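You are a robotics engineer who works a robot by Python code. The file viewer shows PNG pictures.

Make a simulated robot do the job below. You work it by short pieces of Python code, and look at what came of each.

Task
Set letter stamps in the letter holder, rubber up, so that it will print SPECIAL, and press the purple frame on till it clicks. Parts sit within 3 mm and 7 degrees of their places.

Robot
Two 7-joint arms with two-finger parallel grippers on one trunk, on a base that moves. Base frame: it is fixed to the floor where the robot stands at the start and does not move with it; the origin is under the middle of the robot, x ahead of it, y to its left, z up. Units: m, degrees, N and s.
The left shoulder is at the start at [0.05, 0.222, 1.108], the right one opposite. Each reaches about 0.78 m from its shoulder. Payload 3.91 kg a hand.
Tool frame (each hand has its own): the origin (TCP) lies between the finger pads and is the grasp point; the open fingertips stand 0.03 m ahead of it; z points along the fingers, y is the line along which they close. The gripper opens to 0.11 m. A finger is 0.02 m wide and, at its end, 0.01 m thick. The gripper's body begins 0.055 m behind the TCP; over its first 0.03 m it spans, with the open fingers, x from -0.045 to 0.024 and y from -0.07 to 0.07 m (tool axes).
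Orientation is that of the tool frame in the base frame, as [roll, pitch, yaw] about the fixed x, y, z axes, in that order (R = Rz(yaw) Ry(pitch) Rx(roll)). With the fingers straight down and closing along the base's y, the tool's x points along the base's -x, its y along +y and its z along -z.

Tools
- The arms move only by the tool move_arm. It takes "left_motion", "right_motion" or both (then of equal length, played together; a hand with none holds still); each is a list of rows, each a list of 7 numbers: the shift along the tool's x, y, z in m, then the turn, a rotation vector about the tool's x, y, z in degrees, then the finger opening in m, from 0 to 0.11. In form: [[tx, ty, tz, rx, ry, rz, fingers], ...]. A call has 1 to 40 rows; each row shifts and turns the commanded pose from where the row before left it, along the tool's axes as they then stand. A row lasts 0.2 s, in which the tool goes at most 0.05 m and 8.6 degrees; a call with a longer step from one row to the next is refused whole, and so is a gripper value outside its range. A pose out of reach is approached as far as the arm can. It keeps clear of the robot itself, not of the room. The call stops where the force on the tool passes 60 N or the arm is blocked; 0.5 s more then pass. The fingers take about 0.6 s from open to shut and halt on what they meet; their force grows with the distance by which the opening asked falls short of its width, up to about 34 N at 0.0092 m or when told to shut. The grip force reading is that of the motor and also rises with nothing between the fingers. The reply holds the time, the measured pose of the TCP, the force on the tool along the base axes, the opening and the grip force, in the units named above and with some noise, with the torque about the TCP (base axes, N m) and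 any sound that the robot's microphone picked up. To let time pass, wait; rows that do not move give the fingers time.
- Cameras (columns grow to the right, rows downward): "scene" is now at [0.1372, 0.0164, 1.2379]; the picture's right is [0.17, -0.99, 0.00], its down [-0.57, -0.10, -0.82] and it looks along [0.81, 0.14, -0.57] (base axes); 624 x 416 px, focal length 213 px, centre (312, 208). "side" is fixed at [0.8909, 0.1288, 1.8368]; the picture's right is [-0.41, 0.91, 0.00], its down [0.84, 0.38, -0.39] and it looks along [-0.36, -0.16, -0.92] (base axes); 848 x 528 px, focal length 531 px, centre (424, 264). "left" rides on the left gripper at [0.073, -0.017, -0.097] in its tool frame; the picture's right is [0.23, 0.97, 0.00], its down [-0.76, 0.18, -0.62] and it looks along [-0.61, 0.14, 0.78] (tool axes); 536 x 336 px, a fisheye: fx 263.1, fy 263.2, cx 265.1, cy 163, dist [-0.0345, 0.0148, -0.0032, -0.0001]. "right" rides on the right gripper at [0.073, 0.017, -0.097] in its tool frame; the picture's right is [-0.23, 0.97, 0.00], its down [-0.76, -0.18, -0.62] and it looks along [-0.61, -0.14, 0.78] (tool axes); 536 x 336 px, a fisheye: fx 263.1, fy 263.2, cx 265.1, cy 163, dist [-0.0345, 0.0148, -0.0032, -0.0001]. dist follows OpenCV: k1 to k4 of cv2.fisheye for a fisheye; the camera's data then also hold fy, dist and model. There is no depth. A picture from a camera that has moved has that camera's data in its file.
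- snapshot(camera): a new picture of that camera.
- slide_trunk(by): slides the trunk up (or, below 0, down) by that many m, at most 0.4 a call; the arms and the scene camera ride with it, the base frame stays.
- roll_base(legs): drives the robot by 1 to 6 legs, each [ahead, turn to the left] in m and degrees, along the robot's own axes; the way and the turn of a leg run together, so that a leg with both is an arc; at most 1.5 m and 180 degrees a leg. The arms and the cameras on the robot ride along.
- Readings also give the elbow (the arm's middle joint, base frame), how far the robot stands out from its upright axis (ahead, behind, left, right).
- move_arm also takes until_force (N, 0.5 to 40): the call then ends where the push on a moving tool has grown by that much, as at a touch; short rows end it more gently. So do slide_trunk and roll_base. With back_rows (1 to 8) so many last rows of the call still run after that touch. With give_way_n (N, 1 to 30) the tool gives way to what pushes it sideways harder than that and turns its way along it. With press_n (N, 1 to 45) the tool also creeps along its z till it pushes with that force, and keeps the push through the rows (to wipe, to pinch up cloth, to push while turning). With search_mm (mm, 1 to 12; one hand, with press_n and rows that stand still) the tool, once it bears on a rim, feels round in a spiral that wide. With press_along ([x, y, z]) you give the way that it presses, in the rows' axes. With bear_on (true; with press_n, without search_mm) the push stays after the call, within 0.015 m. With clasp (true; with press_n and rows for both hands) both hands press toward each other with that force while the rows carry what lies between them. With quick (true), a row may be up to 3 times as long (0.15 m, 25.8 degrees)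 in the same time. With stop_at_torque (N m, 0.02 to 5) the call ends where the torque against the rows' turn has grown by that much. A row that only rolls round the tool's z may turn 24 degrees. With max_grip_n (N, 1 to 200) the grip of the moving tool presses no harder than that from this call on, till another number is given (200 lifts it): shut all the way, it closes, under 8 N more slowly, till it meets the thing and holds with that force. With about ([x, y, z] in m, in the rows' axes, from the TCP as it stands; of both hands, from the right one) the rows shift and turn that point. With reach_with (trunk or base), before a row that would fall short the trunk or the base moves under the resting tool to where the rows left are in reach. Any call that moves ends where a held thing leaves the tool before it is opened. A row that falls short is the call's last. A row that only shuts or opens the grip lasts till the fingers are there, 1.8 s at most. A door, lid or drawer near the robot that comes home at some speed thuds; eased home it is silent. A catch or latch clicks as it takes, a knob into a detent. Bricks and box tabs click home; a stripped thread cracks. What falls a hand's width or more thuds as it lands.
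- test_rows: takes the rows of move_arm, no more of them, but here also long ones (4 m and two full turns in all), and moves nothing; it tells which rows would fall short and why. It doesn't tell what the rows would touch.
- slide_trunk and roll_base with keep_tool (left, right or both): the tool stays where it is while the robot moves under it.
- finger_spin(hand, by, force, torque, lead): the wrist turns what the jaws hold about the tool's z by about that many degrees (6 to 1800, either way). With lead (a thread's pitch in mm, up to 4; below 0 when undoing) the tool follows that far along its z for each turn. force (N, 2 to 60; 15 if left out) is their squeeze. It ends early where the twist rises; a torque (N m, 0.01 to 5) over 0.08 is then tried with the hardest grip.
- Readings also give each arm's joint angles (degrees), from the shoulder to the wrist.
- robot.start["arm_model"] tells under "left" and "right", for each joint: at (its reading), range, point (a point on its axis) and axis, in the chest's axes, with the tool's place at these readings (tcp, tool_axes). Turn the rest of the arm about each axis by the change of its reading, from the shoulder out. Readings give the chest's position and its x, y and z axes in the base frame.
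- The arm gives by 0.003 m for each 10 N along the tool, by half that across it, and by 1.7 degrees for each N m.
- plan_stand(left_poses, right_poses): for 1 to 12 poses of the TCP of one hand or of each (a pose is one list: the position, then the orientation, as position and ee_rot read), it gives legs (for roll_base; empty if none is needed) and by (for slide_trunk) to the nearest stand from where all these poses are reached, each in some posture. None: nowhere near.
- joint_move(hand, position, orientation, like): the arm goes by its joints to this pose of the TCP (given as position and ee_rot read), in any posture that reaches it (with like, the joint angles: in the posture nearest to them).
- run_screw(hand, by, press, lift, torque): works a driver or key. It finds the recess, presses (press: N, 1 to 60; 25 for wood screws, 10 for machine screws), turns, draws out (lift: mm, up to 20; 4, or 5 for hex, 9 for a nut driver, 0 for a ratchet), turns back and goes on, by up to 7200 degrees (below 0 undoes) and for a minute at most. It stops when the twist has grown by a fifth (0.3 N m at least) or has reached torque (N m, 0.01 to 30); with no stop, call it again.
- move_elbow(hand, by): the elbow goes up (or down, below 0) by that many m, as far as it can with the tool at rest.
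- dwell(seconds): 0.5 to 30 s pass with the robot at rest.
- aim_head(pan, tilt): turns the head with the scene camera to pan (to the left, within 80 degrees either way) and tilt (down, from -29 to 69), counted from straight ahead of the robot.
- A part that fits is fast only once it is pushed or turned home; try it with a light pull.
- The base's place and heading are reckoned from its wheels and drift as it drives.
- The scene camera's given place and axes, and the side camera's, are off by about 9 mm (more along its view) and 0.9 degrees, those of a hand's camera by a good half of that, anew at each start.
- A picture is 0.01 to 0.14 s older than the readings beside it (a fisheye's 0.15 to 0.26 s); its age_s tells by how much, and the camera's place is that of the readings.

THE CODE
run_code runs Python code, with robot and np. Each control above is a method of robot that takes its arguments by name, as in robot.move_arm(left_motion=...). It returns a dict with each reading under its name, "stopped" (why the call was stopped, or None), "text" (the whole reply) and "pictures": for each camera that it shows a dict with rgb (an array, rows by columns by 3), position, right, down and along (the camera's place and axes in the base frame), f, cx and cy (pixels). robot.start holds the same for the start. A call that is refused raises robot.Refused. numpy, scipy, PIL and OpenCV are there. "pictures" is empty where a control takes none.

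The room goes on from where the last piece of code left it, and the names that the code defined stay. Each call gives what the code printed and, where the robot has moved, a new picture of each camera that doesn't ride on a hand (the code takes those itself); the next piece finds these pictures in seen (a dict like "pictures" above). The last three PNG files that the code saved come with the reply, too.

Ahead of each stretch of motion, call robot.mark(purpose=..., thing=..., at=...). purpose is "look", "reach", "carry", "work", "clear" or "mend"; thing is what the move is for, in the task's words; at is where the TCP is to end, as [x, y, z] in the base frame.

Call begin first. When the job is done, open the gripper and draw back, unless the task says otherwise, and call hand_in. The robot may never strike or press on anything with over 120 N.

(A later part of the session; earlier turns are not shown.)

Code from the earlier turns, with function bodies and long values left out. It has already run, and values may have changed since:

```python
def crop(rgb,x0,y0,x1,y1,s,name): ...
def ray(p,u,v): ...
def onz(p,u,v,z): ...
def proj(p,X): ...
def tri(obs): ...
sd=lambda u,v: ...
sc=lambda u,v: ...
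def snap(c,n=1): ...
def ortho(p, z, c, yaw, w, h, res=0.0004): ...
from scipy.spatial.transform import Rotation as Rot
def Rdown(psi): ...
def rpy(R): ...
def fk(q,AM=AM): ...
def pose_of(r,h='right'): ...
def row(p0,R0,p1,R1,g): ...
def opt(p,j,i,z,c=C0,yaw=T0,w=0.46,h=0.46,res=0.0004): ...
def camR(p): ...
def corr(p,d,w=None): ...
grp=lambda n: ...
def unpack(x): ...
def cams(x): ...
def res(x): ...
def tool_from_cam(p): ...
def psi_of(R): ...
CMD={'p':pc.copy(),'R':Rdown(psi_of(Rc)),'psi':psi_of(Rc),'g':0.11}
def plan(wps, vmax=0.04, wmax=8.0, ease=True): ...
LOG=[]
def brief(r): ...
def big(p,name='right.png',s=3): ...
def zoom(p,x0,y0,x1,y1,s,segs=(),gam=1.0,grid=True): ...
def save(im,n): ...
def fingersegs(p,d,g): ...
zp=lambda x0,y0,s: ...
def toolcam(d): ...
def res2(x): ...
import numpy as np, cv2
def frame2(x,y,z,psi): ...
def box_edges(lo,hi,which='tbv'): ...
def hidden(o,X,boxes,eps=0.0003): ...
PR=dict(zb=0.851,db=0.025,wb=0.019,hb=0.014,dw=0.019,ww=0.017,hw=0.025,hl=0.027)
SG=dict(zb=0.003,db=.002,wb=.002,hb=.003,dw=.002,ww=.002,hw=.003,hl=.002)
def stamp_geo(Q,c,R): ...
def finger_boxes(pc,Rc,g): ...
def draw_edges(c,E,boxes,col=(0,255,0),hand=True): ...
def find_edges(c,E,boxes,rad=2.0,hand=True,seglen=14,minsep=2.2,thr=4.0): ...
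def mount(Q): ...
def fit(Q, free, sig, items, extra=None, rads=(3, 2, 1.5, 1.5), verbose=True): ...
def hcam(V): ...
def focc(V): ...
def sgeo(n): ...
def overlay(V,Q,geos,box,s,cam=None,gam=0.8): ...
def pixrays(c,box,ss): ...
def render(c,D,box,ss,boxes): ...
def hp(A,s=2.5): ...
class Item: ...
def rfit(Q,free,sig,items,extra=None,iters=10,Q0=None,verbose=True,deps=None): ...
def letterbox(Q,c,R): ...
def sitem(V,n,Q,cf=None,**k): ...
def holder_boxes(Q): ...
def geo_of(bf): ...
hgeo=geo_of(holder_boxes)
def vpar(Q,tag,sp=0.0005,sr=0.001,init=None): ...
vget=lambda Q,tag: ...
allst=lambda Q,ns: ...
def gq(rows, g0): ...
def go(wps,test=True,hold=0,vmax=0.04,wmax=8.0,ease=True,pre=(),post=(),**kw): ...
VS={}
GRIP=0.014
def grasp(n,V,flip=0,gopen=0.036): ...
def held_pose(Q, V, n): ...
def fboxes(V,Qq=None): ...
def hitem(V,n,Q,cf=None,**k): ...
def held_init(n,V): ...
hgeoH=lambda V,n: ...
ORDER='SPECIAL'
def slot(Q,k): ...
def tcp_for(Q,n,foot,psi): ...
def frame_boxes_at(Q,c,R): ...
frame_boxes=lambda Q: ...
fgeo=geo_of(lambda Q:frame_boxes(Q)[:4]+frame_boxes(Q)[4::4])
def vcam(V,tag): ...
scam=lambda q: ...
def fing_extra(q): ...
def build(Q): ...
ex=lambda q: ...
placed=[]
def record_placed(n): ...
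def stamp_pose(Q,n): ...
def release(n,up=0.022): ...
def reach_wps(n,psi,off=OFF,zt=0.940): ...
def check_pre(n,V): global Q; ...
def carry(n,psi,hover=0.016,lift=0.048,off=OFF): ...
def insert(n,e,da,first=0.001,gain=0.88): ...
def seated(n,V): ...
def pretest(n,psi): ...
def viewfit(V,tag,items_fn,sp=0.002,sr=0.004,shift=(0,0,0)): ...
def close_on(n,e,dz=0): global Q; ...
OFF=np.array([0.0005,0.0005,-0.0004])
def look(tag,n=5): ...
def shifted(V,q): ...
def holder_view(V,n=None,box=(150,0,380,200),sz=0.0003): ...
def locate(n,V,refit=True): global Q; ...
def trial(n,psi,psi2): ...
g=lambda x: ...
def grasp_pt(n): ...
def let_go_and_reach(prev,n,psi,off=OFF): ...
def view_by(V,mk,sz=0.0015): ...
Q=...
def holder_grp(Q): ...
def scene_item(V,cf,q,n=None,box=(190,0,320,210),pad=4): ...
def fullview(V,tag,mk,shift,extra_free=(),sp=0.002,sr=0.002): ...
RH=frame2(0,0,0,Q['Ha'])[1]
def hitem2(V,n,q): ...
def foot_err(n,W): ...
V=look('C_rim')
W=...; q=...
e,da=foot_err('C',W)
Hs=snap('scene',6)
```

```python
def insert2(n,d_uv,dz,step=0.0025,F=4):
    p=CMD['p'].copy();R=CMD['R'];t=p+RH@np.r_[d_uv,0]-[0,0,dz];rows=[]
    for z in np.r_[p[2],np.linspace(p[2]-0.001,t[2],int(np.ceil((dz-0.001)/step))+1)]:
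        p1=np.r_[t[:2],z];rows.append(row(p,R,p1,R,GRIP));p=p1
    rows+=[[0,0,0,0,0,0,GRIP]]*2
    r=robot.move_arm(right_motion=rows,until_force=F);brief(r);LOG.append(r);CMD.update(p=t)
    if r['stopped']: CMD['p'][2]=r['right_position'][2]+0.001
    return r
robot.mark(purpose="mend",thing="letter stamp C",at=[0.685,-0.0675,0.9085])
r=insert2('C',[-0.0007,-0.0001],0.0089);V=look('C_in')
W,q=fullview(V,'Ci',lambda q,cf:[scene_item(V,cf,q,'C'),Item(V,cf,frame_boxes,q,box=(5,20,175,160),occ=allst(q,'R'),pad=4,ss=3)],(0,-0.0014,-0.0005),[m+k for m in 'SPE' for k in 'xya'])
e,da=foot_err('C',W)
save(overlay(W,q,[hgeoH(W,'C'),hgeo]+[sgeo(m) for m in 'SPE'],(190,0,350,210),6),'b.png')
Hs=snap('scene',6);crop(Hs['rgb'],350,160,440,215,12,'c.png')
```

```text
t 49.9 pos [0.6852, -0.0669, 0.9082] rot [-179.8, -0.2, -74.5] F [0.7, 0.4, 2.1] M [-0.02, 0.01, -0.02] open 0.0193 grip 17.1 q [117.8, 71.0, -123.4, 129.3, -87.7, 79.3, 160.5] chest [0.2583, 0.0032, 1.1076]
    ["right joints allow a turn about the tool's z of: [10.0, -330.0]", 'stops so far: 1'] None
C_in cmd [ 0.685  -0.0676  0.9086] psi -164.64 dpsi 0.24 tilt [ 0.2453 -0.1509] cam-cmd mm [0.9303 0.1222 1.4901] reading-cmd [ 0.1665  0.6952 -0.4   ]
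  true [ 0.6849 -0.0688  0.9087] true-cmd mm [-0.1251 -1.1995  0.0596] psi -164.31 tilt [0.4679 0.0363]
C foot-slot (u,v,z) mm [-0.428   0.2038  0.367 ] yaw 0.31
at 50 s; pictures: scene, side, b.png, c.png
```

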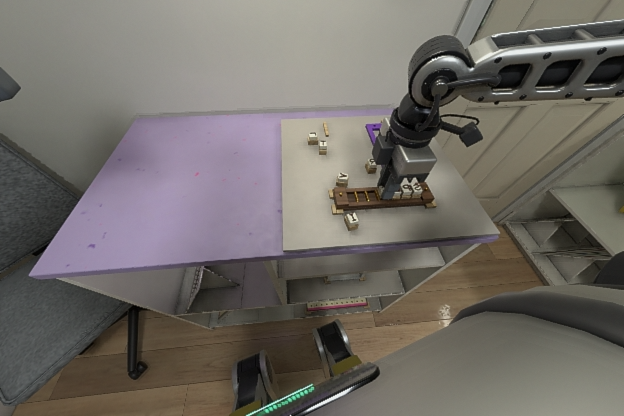

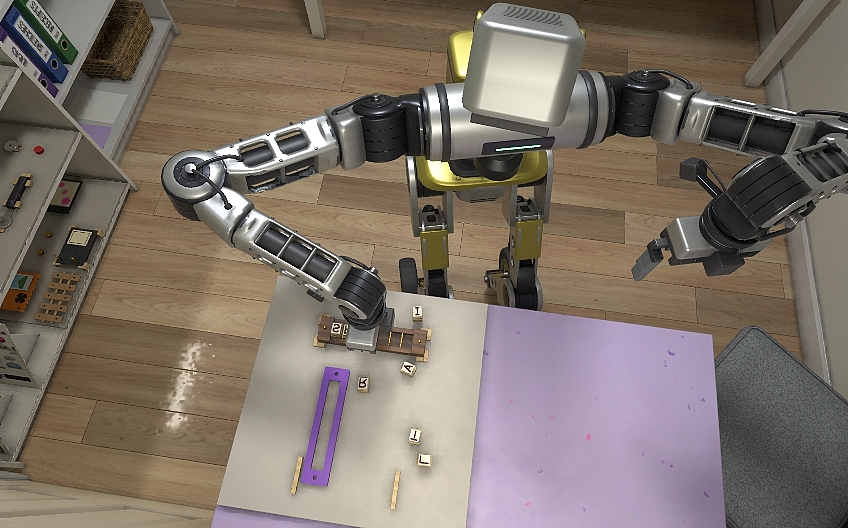

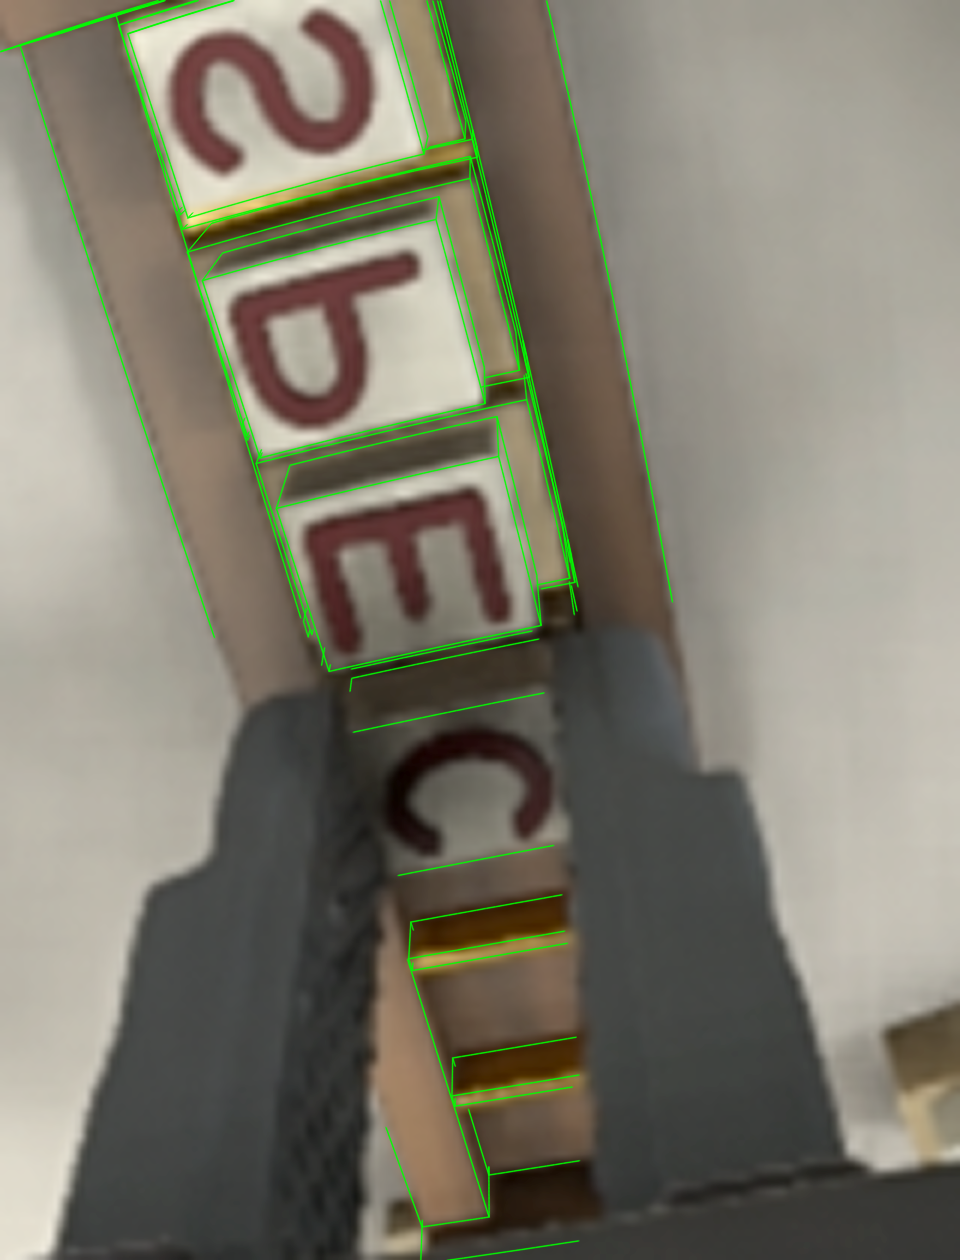

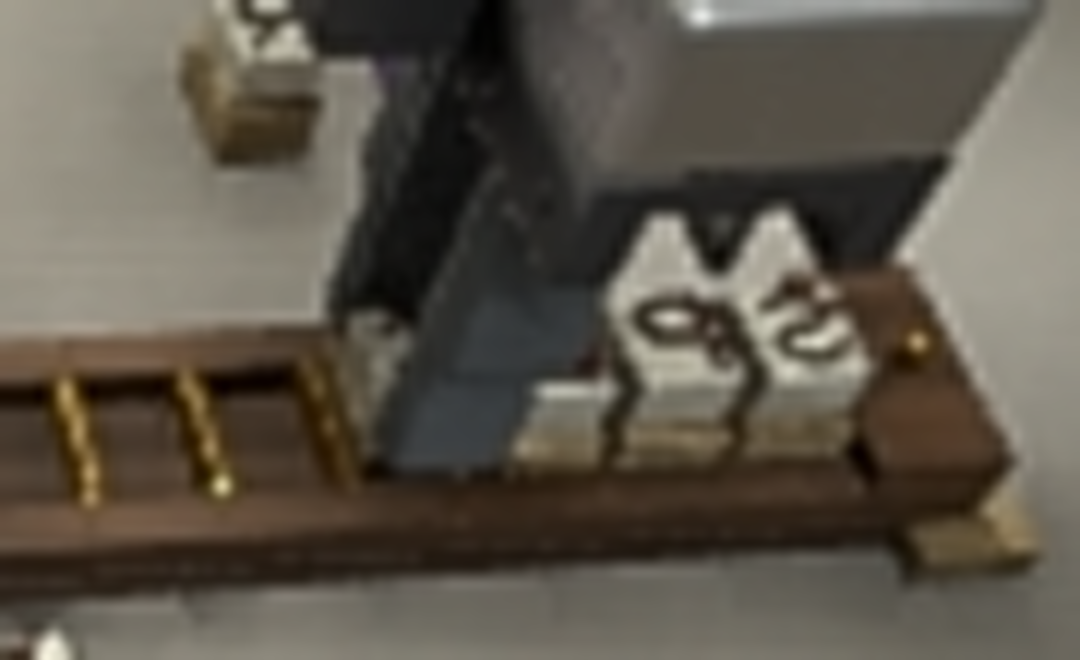

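```python
trial('I',Q['Ia']-180,Q['Ha']-180);trial('I',Q['Ia']-186,Q['Ha']-184);trial('A',Q['Aa'],Q['Ha'])
for m in 'AILR': print(m,RH.T@(np.array([Q[m+'x']-Q['Hx'],Q[m+'y']-Q['Hy'],0]))*1000,Q[m+'a']-Q['Ha'])
```

```text
I -153.4618810055794 -164.31894942225324 7 6 | reach: every row is in reach
   all: every row is in reach
I -159.4618810055794 -168.31894942225324 7 6 | reach: right hand would fall short: row 7 (row 7: joint 3, 7 at its end (1 is at the shoulder); short by 0.014 m and 1.0 degrees; another posture of the arm reaches the last pose; with reach_with the robot looks for a place from which the rows are in reach)
   all: right hand would fall short: row 7 (row 7: joint 3, 7 at its end (1 is at the shoulder); short by 0.014 m and 1.0 degrees; another posture of the arm reaches the last pose; with reach_with the robot looks for a place from which the rows are in reach)
A -88.29783941741972 15.68105057774675 13 17 | reach: every row is in reach
   all: every row is in reach
A [50.8704 75.8442  0.    ] -103.97888999516647
I [-56.5072  76.7583   0.    ] 10.857068416673874
L [201.432  127.2666   0.    ] 93.50390287375446
R [89.6497 -0.1054  0.    ] 4.318949422253249
at 50 s; pictures: scene, side
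```

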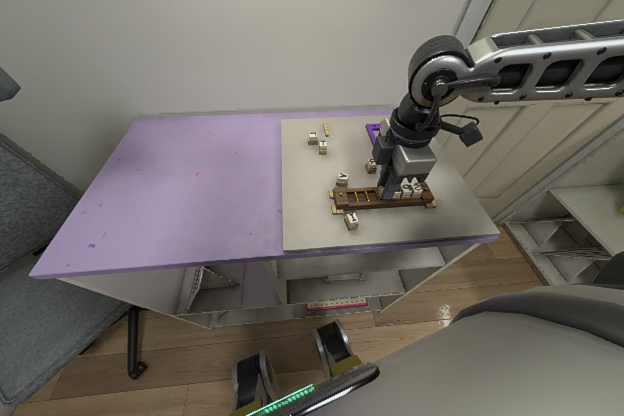

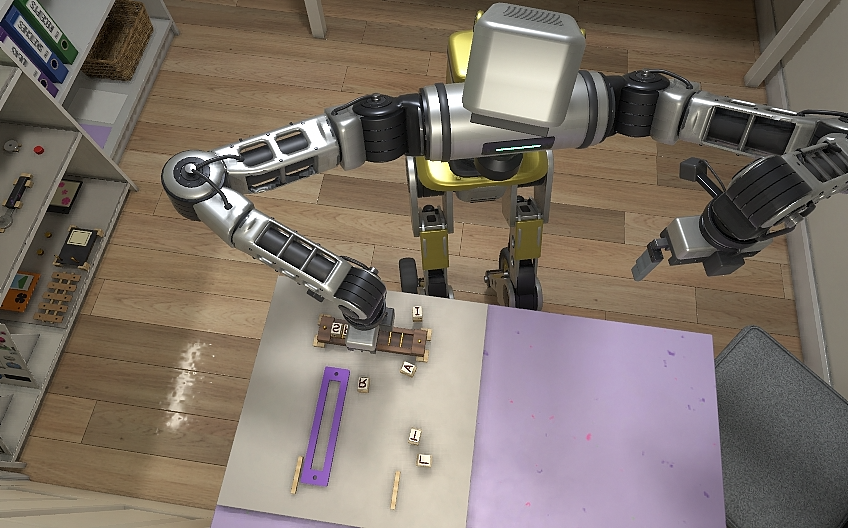

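```python
for m in 'SPE':
    for k in 'xy': Q[m+k]=0.5*(Q[m+k]+q[m+k])
r=let_go_and_reach('C','A',Q['Aa'],OFF);V=look('A_pre');big(V)
for k,s_ in (('x',.0005),('y',.0005),('a',0.7)): PR['C'+k]=Q['C'+k];SG['C'+k]=s_
save(overlay(V,Q,[hgeo,fgeo]+[sgeo(m) for m in 'SPECIAR'],(0,0,536,260),3),'b.png')
```

```text
t 50.5 pos [0.6839, -0.0657, 0.9063] rot [-179.8, -0.1, -74.5] F [-0.2, -0.7, 0.6] M [-0.01, 0.02, 0.0] open 0.0341 grip 0.0 q [117.7, 71.0, -123.4, 129.3, -87.9, 79.1, 160.6] chest [0.2584, 0.0032, 1.1075]
    ["right joints allow a turn about the tool's z of: [10.0, -330.0]", 'stops so far: 1'] None
t 53.6 pos [0.7122, 0.0196, 0.8998] rot [179.8, 0.1, 1.6] F [0.1, 0.0, 0.0] M [-0.01, 0.04, 0.03] open 0.0341 grip 0.1 q [109.6, 51.7, -117.3, 114.5, -83.5, 74.8, 87.9] chest [0.2584, 0.0019, 1.1079]
    ["right joints allow a turn about the tool's z of: [80.0, -260.0]", 'stops so far: 1'] None
A_pre cmd [0.7134 0.0185 0.9018] psi -88.30 dpsi -0.13 tilt [-0.1392 -0.2409] cam-cmd mm [-1.9248  0.3464 -0.2835] reading-cmd [-1.2499  1.0656 -2.    ]
at 54 s; pictures: scene, side, right.png, b.png
```

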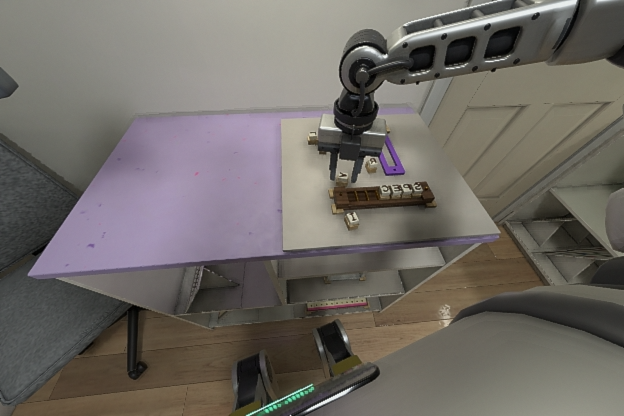

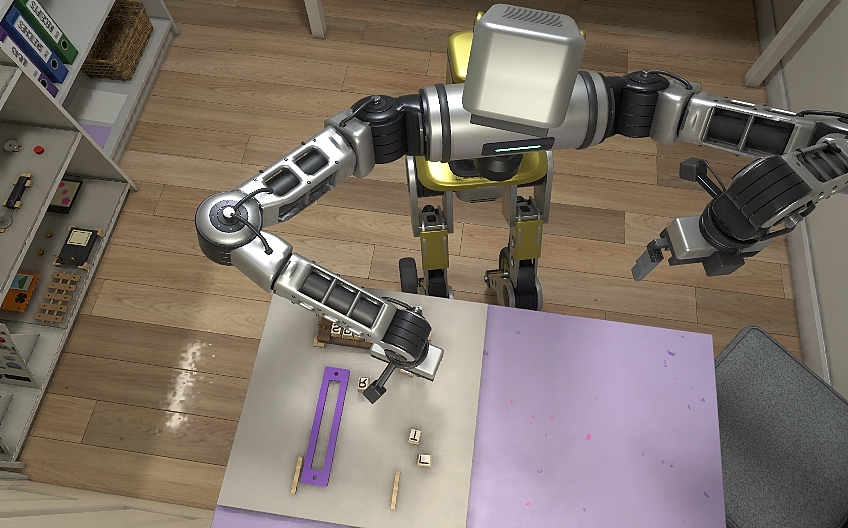

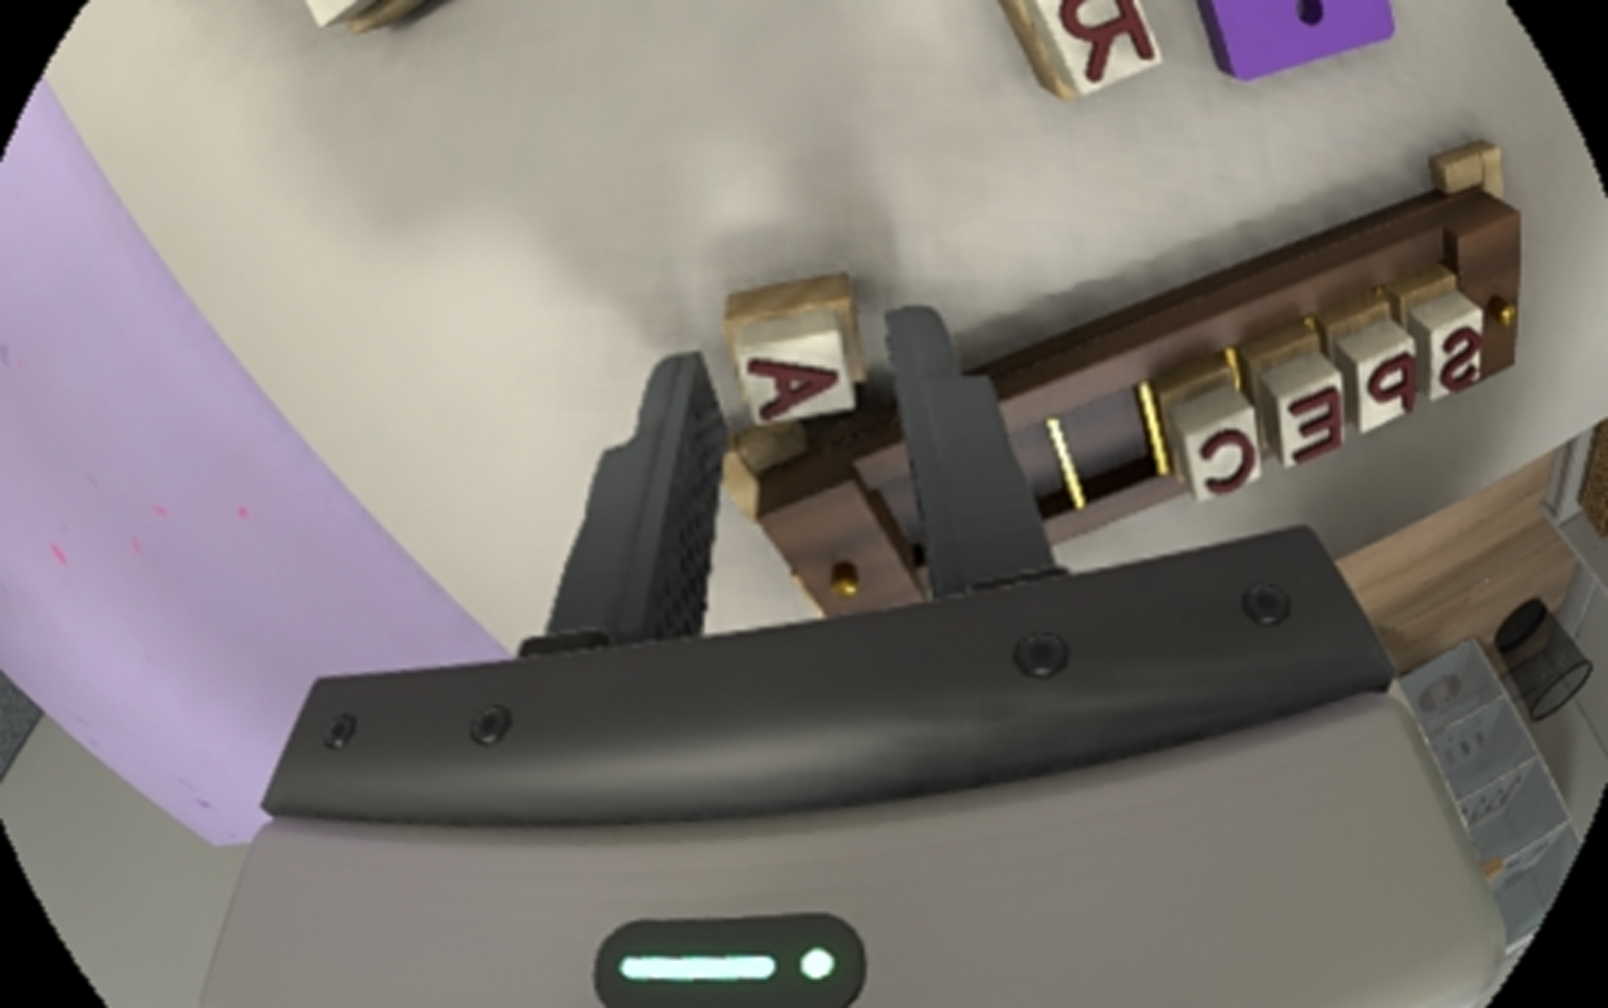

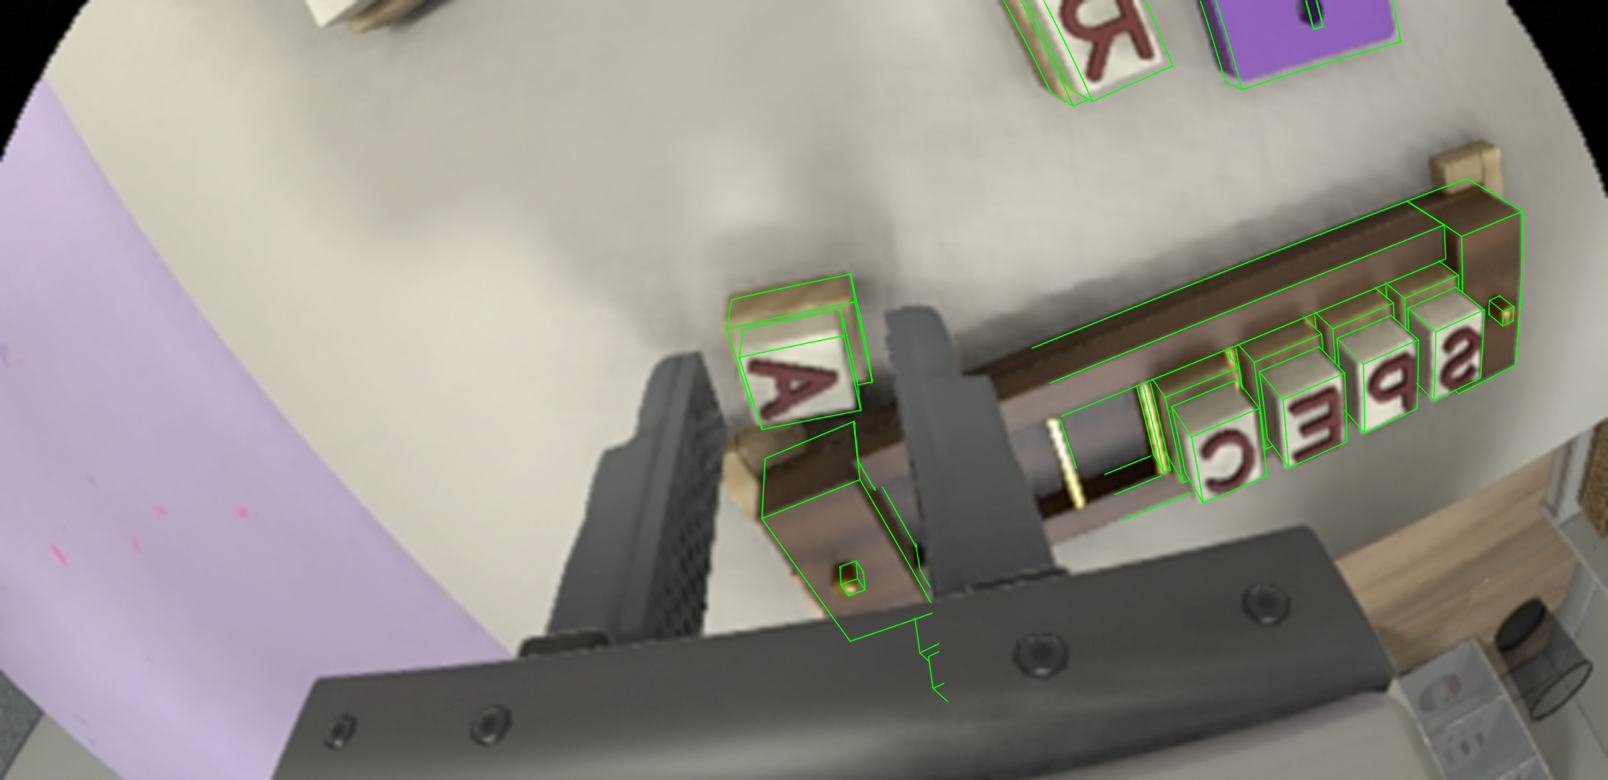

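```python
W,q=fullview(V,'Ap',lambda q,cf:[scene_item(V,cf,q,box=(235,50,520,210)),Item(V,cf,frame_boxes,q,box=(390,0,480,35),pad=4,ss=3)],(-0.0005,-0.001,0),[m+k for m in 'SPEC' for k in 'xya'])
for m in 'SPEC': print(m,(RH.T@(np.array([q[m+'x'],q[m+'y'],0])-slot(q,ORDER.index(m))))[:2]*1000,q[m+'a']-q['Ha'])
e=check_pre('A',W)
zt=tool_from_cam(W)[0][2];assert 0.8995<zt<0.903 and np.linalg.norm(e[:2])<0.003
def settle_in_hand(n,V,zt):
    global Q
    Q['h'+n+'z']=PR['h'+n+'z']=zt-Q['zb'];SG['h'+n+'y']=0.0001;SG['h'+n+'a']=0.3
    for _ in range(2): Q=rfit(Q,['h'+n+k for k in ('x','y','a')],SG,[hitem(V,n,Q,pad=3)],Q0=PR,verbose=_==1)
V=close_on('A',e);settle_in_hand('A',V,zt)
r=carry('A',Q['Ha'],hover=0.013,off=np.array([0.0005,0.0008,-0.0006]));V=look('A_hov')
for _ in range(2): Q=rfit(Q,['hA'+k for k in ('x','y','a')],SG,[hitem(V,'A',Q,pad=3)],Q0=PR,verbose=_==1)
W,q=fullview(V,'Ah',lambda q,cf:[scene_item(V,cf,q,'A')]+[sitem(V,m,q,cf=cf,pad=4) for m in 'ITL' if 5<proj(cf(q),stamp_pose(q,m)[0])[0,1]<330 and 20<proj(cf(q),stamp_pose(q,m)[0])[0,0]<516],(0,0,0),[m+k for m in 'C' for k in 'xya'])
e,da=foot_err('A',W)
save(overlay(W,q,[hgeoH(W,'A'),hgeo]+[sgeo(m) for m in 'SPECI'],(130,0,350,210),6),'b.png');big(V)
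```

```text
true [0.7128 0.0178 0.9009] true-cmd mm [-0.606  -0.7417 -0.8606] psi -88.45 tilt [-0.0794 -0.2694]
S [-0.0664  0.5532] 0.5780628271425083
P [-0.071  0.641] 0.7292082338885333
E [-0.2537  0.0113] 0.27587668586348
C [0.4547 0.5576] 0.3166733669210444
A moved by fit [ 1.0311 -0.5125 -1.1097] stamp - tool (tool axes) mm [ 2.1947 -0.7902 -0.4676] yaw -0.96
t 54.3 pos [0.7147, 0.0204, 0.9007] rot [179.8, 0.1, 1.6] F [0.2, 0.2, 0.5] M [0.03, 0.04, 0.0] open 0.0194 grip 16.9 q [109.5, 51.4, -117.2, 113.7, -83.3, 74.9, 87.5] chest [0.2583, 0.0018, 1.1079]
    ["right joints allow a turn about the tool's z of: [80.0, -260.0]", 'stops so far: 1'] None
A_grip cmd [0.7156 0.0194 0.9018] psi -88.30 dpsi -0.11 tilt [-0.1194 -0.2321] cam-cmd mm [-0.0693  0.9857 -0.0066] reading-cmd [-0.923   1.0141 -1.1   ]
hAx=0.0010(0.0000) hAy=0.0003(0.0001) hAa=0.1995(0.2582)
iters 1 rms [8.2] of [12.3]
hAx=0.0013(0.0000) hAy=0.0002(0.0001) hAa=0.1761(0.1979)
iters 1 rms [8.3] of [12.8]
t 58.0 pos [0.6732, -0.0256, 0.9212] rot [-180.0, -0.1, 106.1] F [-0.5, -0.6, -0.6] M [0.02, 0.0, 0.0] open 0.0194 grip 17.1 q [110.0, 63.4, -112.5, 127.9, -85.6, 81.1, -12.9] chest [0.2585, 0.0037, 1.109]
    ["right joints allow a turn about the tool's z of: [180.0, -160.0]", 'stops so far: 1'] None
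A_hov cmd [ 0.6732 -0.0273  0.9219] psi 15.68 dpsi 0.31 tilt [-0.1005  0.0611] cam-cmd mm [ 0.8316  0.8255 -0.2256] reading-cmd [ 0.0297  1.6804 -0.7394]
hAx=0.0010(0.0001) hAy=0.0000(0.0000) hAa=0.2503(0.2367)
iters 2 rms [7.3] of [9.1]
  true [ 0.6733 -0.0265  0.9223] true-cmd mm [0.1724 0.8299 0.4053] psi 16.06 tilt [-0.0694  0.0579]
A foot-slot (u,v,z) mm [-0.5529 -0.1364 14.0066] yaw 0.13
at 58 s; pictures: scene, side, a.png, b.png, right.png
```

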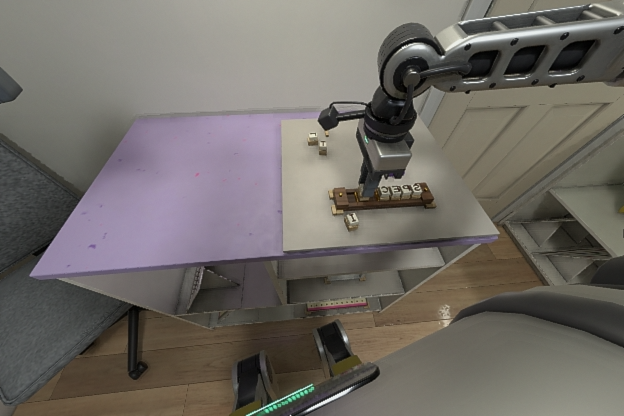

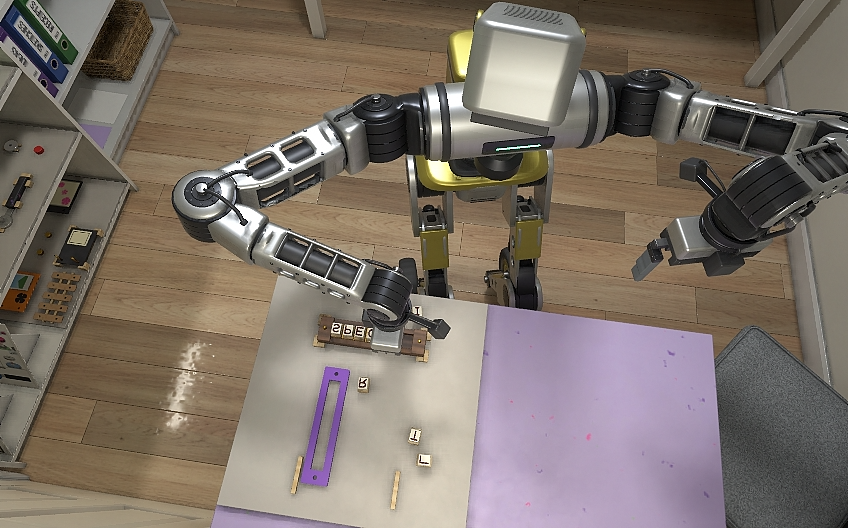

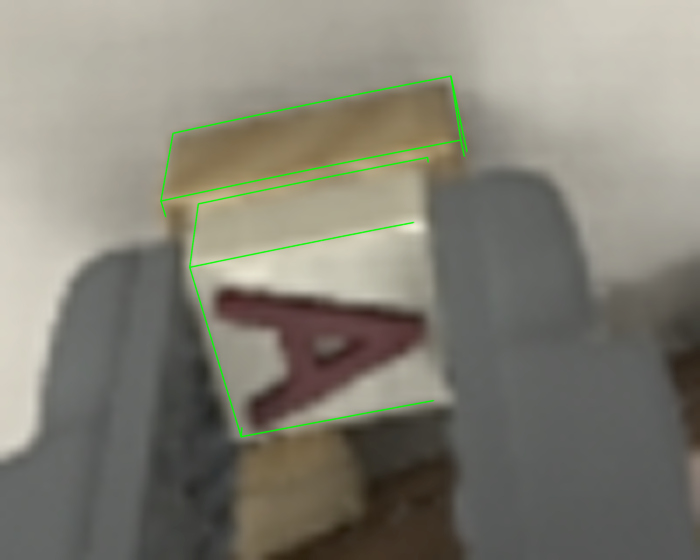

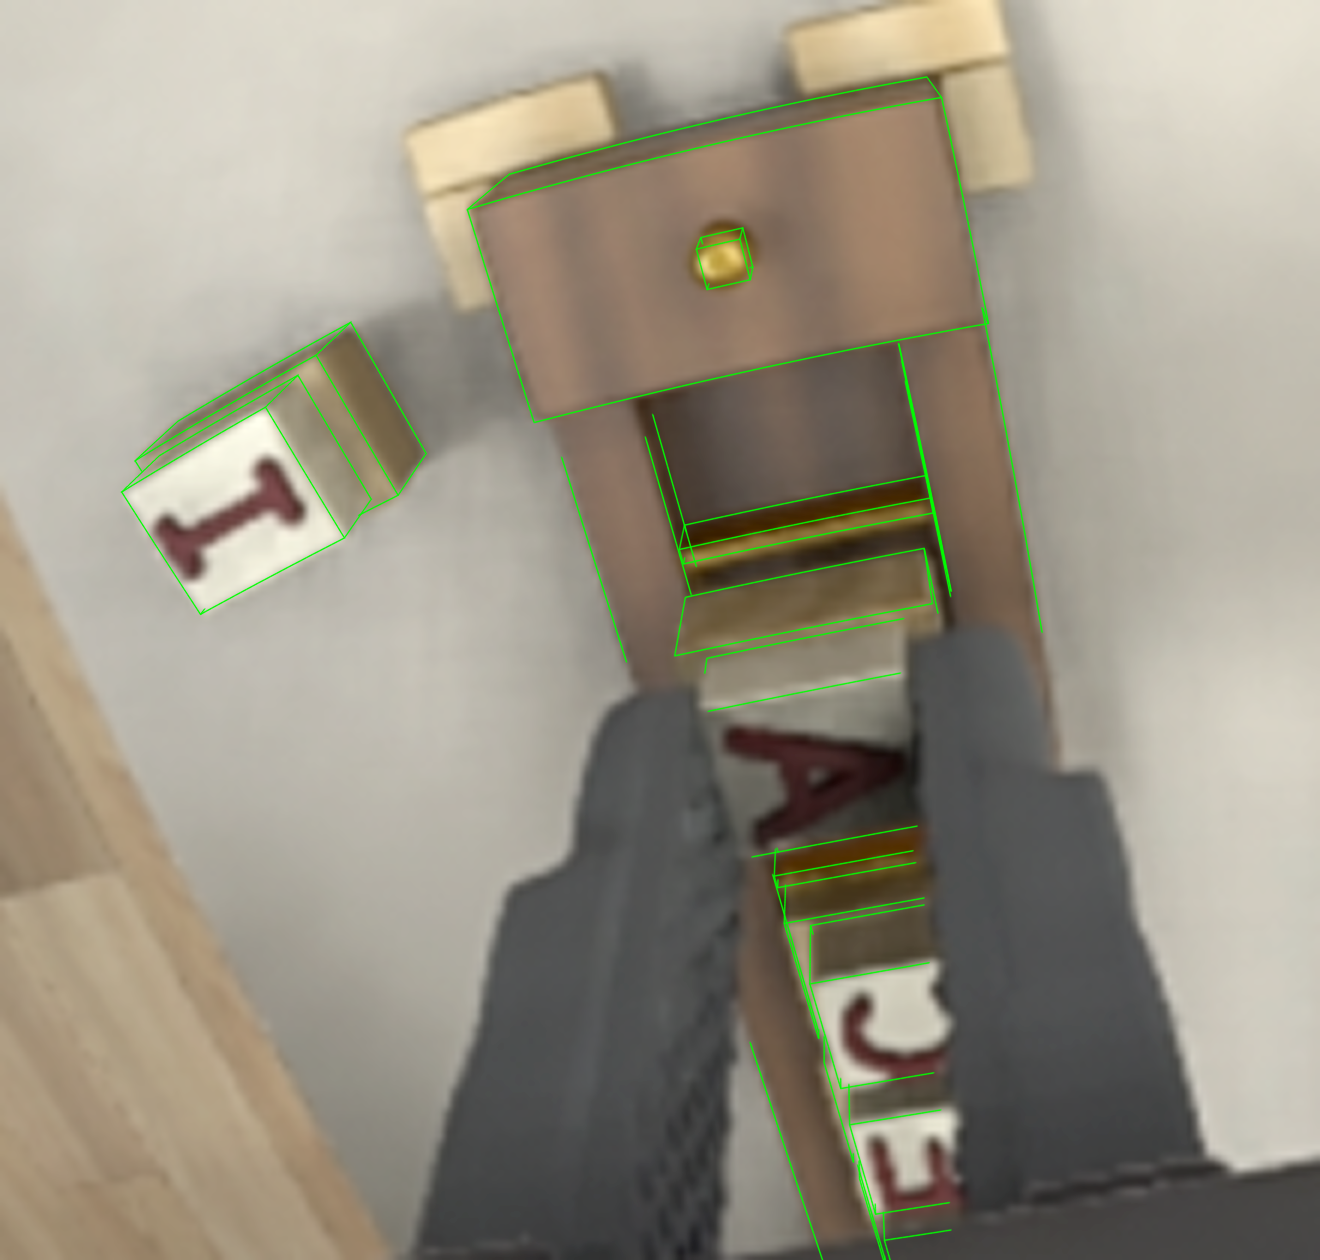

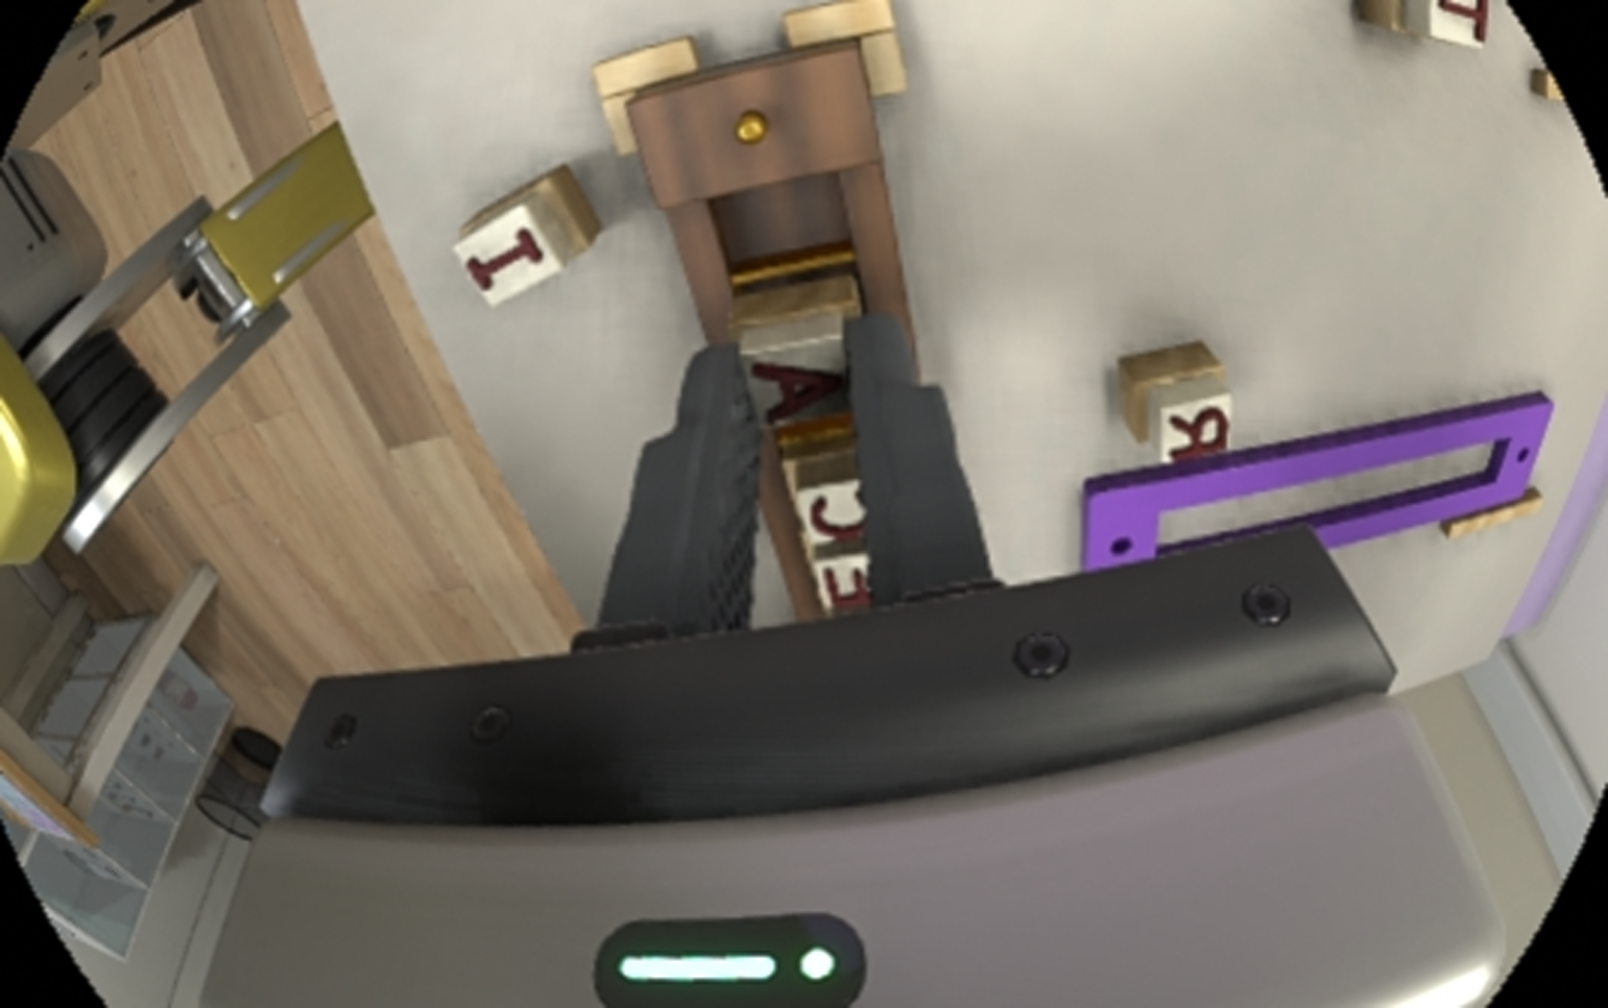

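```python
r=insert('A',e+[0,0,-0.0002],0.0,gain=0.7)
if r['stopped']: CMD['p'][2]=r['right_position'][2]+0.001
V=look('A_in')
W,q=fullview(V,'Ai',lambda q,cf:[scene_item(V,cf,q,'A'),sitem(V,'I',q,cf=cf,pad=4)],(0,0,0),[m+k for m in 'C' for k in 'xya'])
e,da=foot_err('A',W)
save(overlay(W,q,[hgeoH(W,'A'),hgeo]+[sgeo(m) for m in 'SPECI'],(130,0,350,210),5),'b.png')
```

```text
t 59.6 pos [0.6734, -0.0262, 0.9081] rot [-180.0, -0.1, 106.0] F [-0.3, -0.5, 4.0] M [-0.02, 0.06, 0.03] open 0.0193 grip 17.1 q [108.2, 63.3, -113.3, 127.8, -87.7, 79.6, -12.7] chest [0.2583, 0.0037, 1.1091]
    ["right joints allow a turn about the tool's z of: [180.0, -160.0]", 'stops so far: 1'] None
A_in cmd [ 0.6735 -0.0271  0.9078] psi 15.68 dpsi 0.19 tilt [-0.1683  0.1004] cam-cmd mm [0.9073 0.3875 1.826 ] reading-cmd [-0.1171  0.8838  0.2671]
  true [ 0.6739 -0.0267  0.909 ] true-cmd mm [0.3829 0.3578 1.1239] psi 16.00 tilt [-0.4192  0.0242]
A foot-slot (u,v,z) mm [-0.3913 -0.4982  0.6209] yaw 0.07
at 60 s; pictures: scene, side, b.png
```

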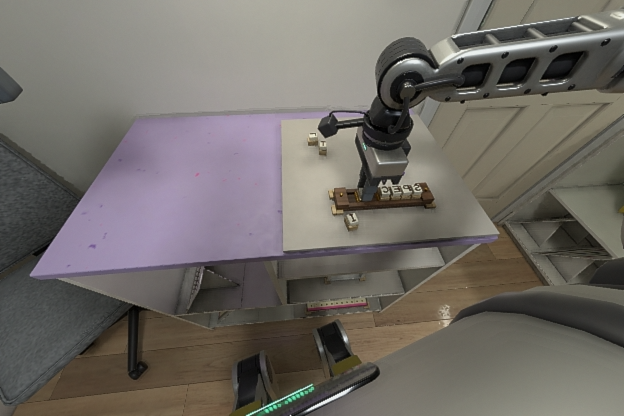

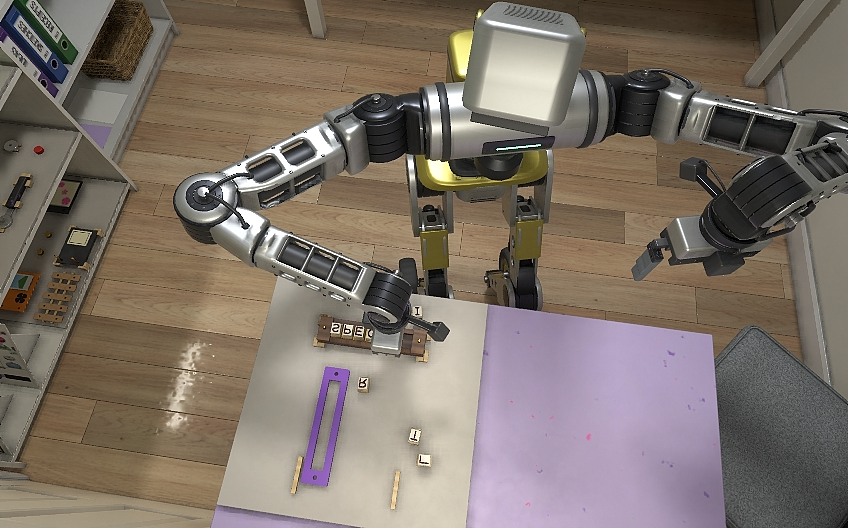

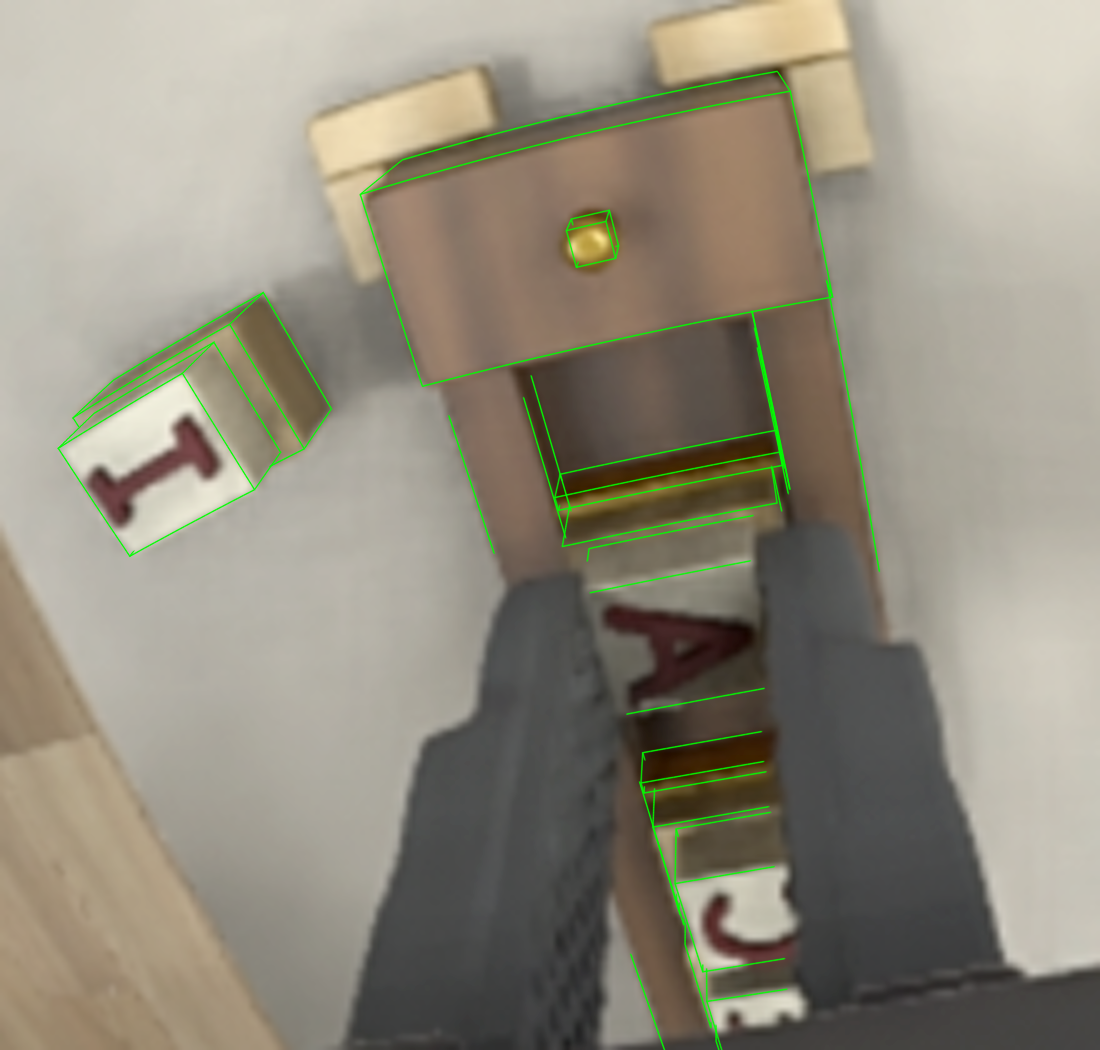

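```python
GO=0.030
OFF=np.array([0.0002,0.0004,-0.0005])
pretest('I',Q['Ia'])
r=let_go_and_reach('A','I',Q['Ia'],OFF);V=look('I_pre')
for k,s_ in (('x',.0005),('y',.0005),('a',0.7)): PR['A'+k]=Q['A'+k];SG['A'+k]=s_
W,q=fullview(V,'Ip',lambda q,cf:[scene_item(V,cf,q,box=(290,60,420,200))]+[sitem(V,m,q,cf=cf,pad=4) for m in 'TL' if 5<proj(cf(q),stamp_pose(q,m)[0])[0,1]<330 and 20<proj(cf(q),stamp_pose(q,m)[0])[0,0]<516],(0,0,0),[m+k for m in 'A' for k in 'xya'],sr=0.001)
e=check_pre('I',W)
save(overlay(W,q,[hgeo,fgeo]+[sgeo(m) for m in 'SPECIARTL'],(0,0,536,260),3),'b.png')
```

```text
every row is in reach
t 60.2 pos [0.673, -0.0264, 0.9068] rot [-180.0, -0.1, 106.0] F [0.8, -0.2, 0.2] M [0.0, 0.0, 0.03] open 0.0302 grip 0.0 q [108.0, 63.3, -113.4, 127.8, -87.9, 79.4, -12.6] chest [0.2585, 0.0037, 1.109]
    ["right joints allow a turn about the tool's z of: [180.0, -160.0]", 'stops so far: 1'] None
t 61.9 pos [0.6101, -0.0097, 0.9] rot [-179.7, 0.0, 116.6] F [-0.2, -0.5, -0.7] M [-0.05, -0.01, 0.03] open 0.0302 grip 0.0 q [107.2, 56.7, -113.4, 137.4, -89.9, 77.2, -7.2] chest [0.2585, 0.0037, 1.1087]
    ["right joints allow a turn about the tool's z of: [180.0, -160.0]", 'stops so far: 1'] None
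I_pre cmd [ 0.6101 -0.0095  0.9019] psi 26.54 dpsi -0.04 tilt [-0.1975 -0.1277] cam-cmd mm [-1.4966  0.0764 -1.2966] reading-cmd [-0.0217 -0.1922 -1.9   ]
  true [ 0.6102 -0.0093  0.9014] true-cmd mm [ 0.1261  0.1946 -0.5288] psi 26.46 tilt [-0.317   0.0235]
I moved by fit [0.4333 1.0089 0.1283] stamp - tool (tool axes) mm [ 0.7874  1.1191 -0.032 ] yaw 0.20
at 62 s; pictures: scene, side, a.png, b.png
```

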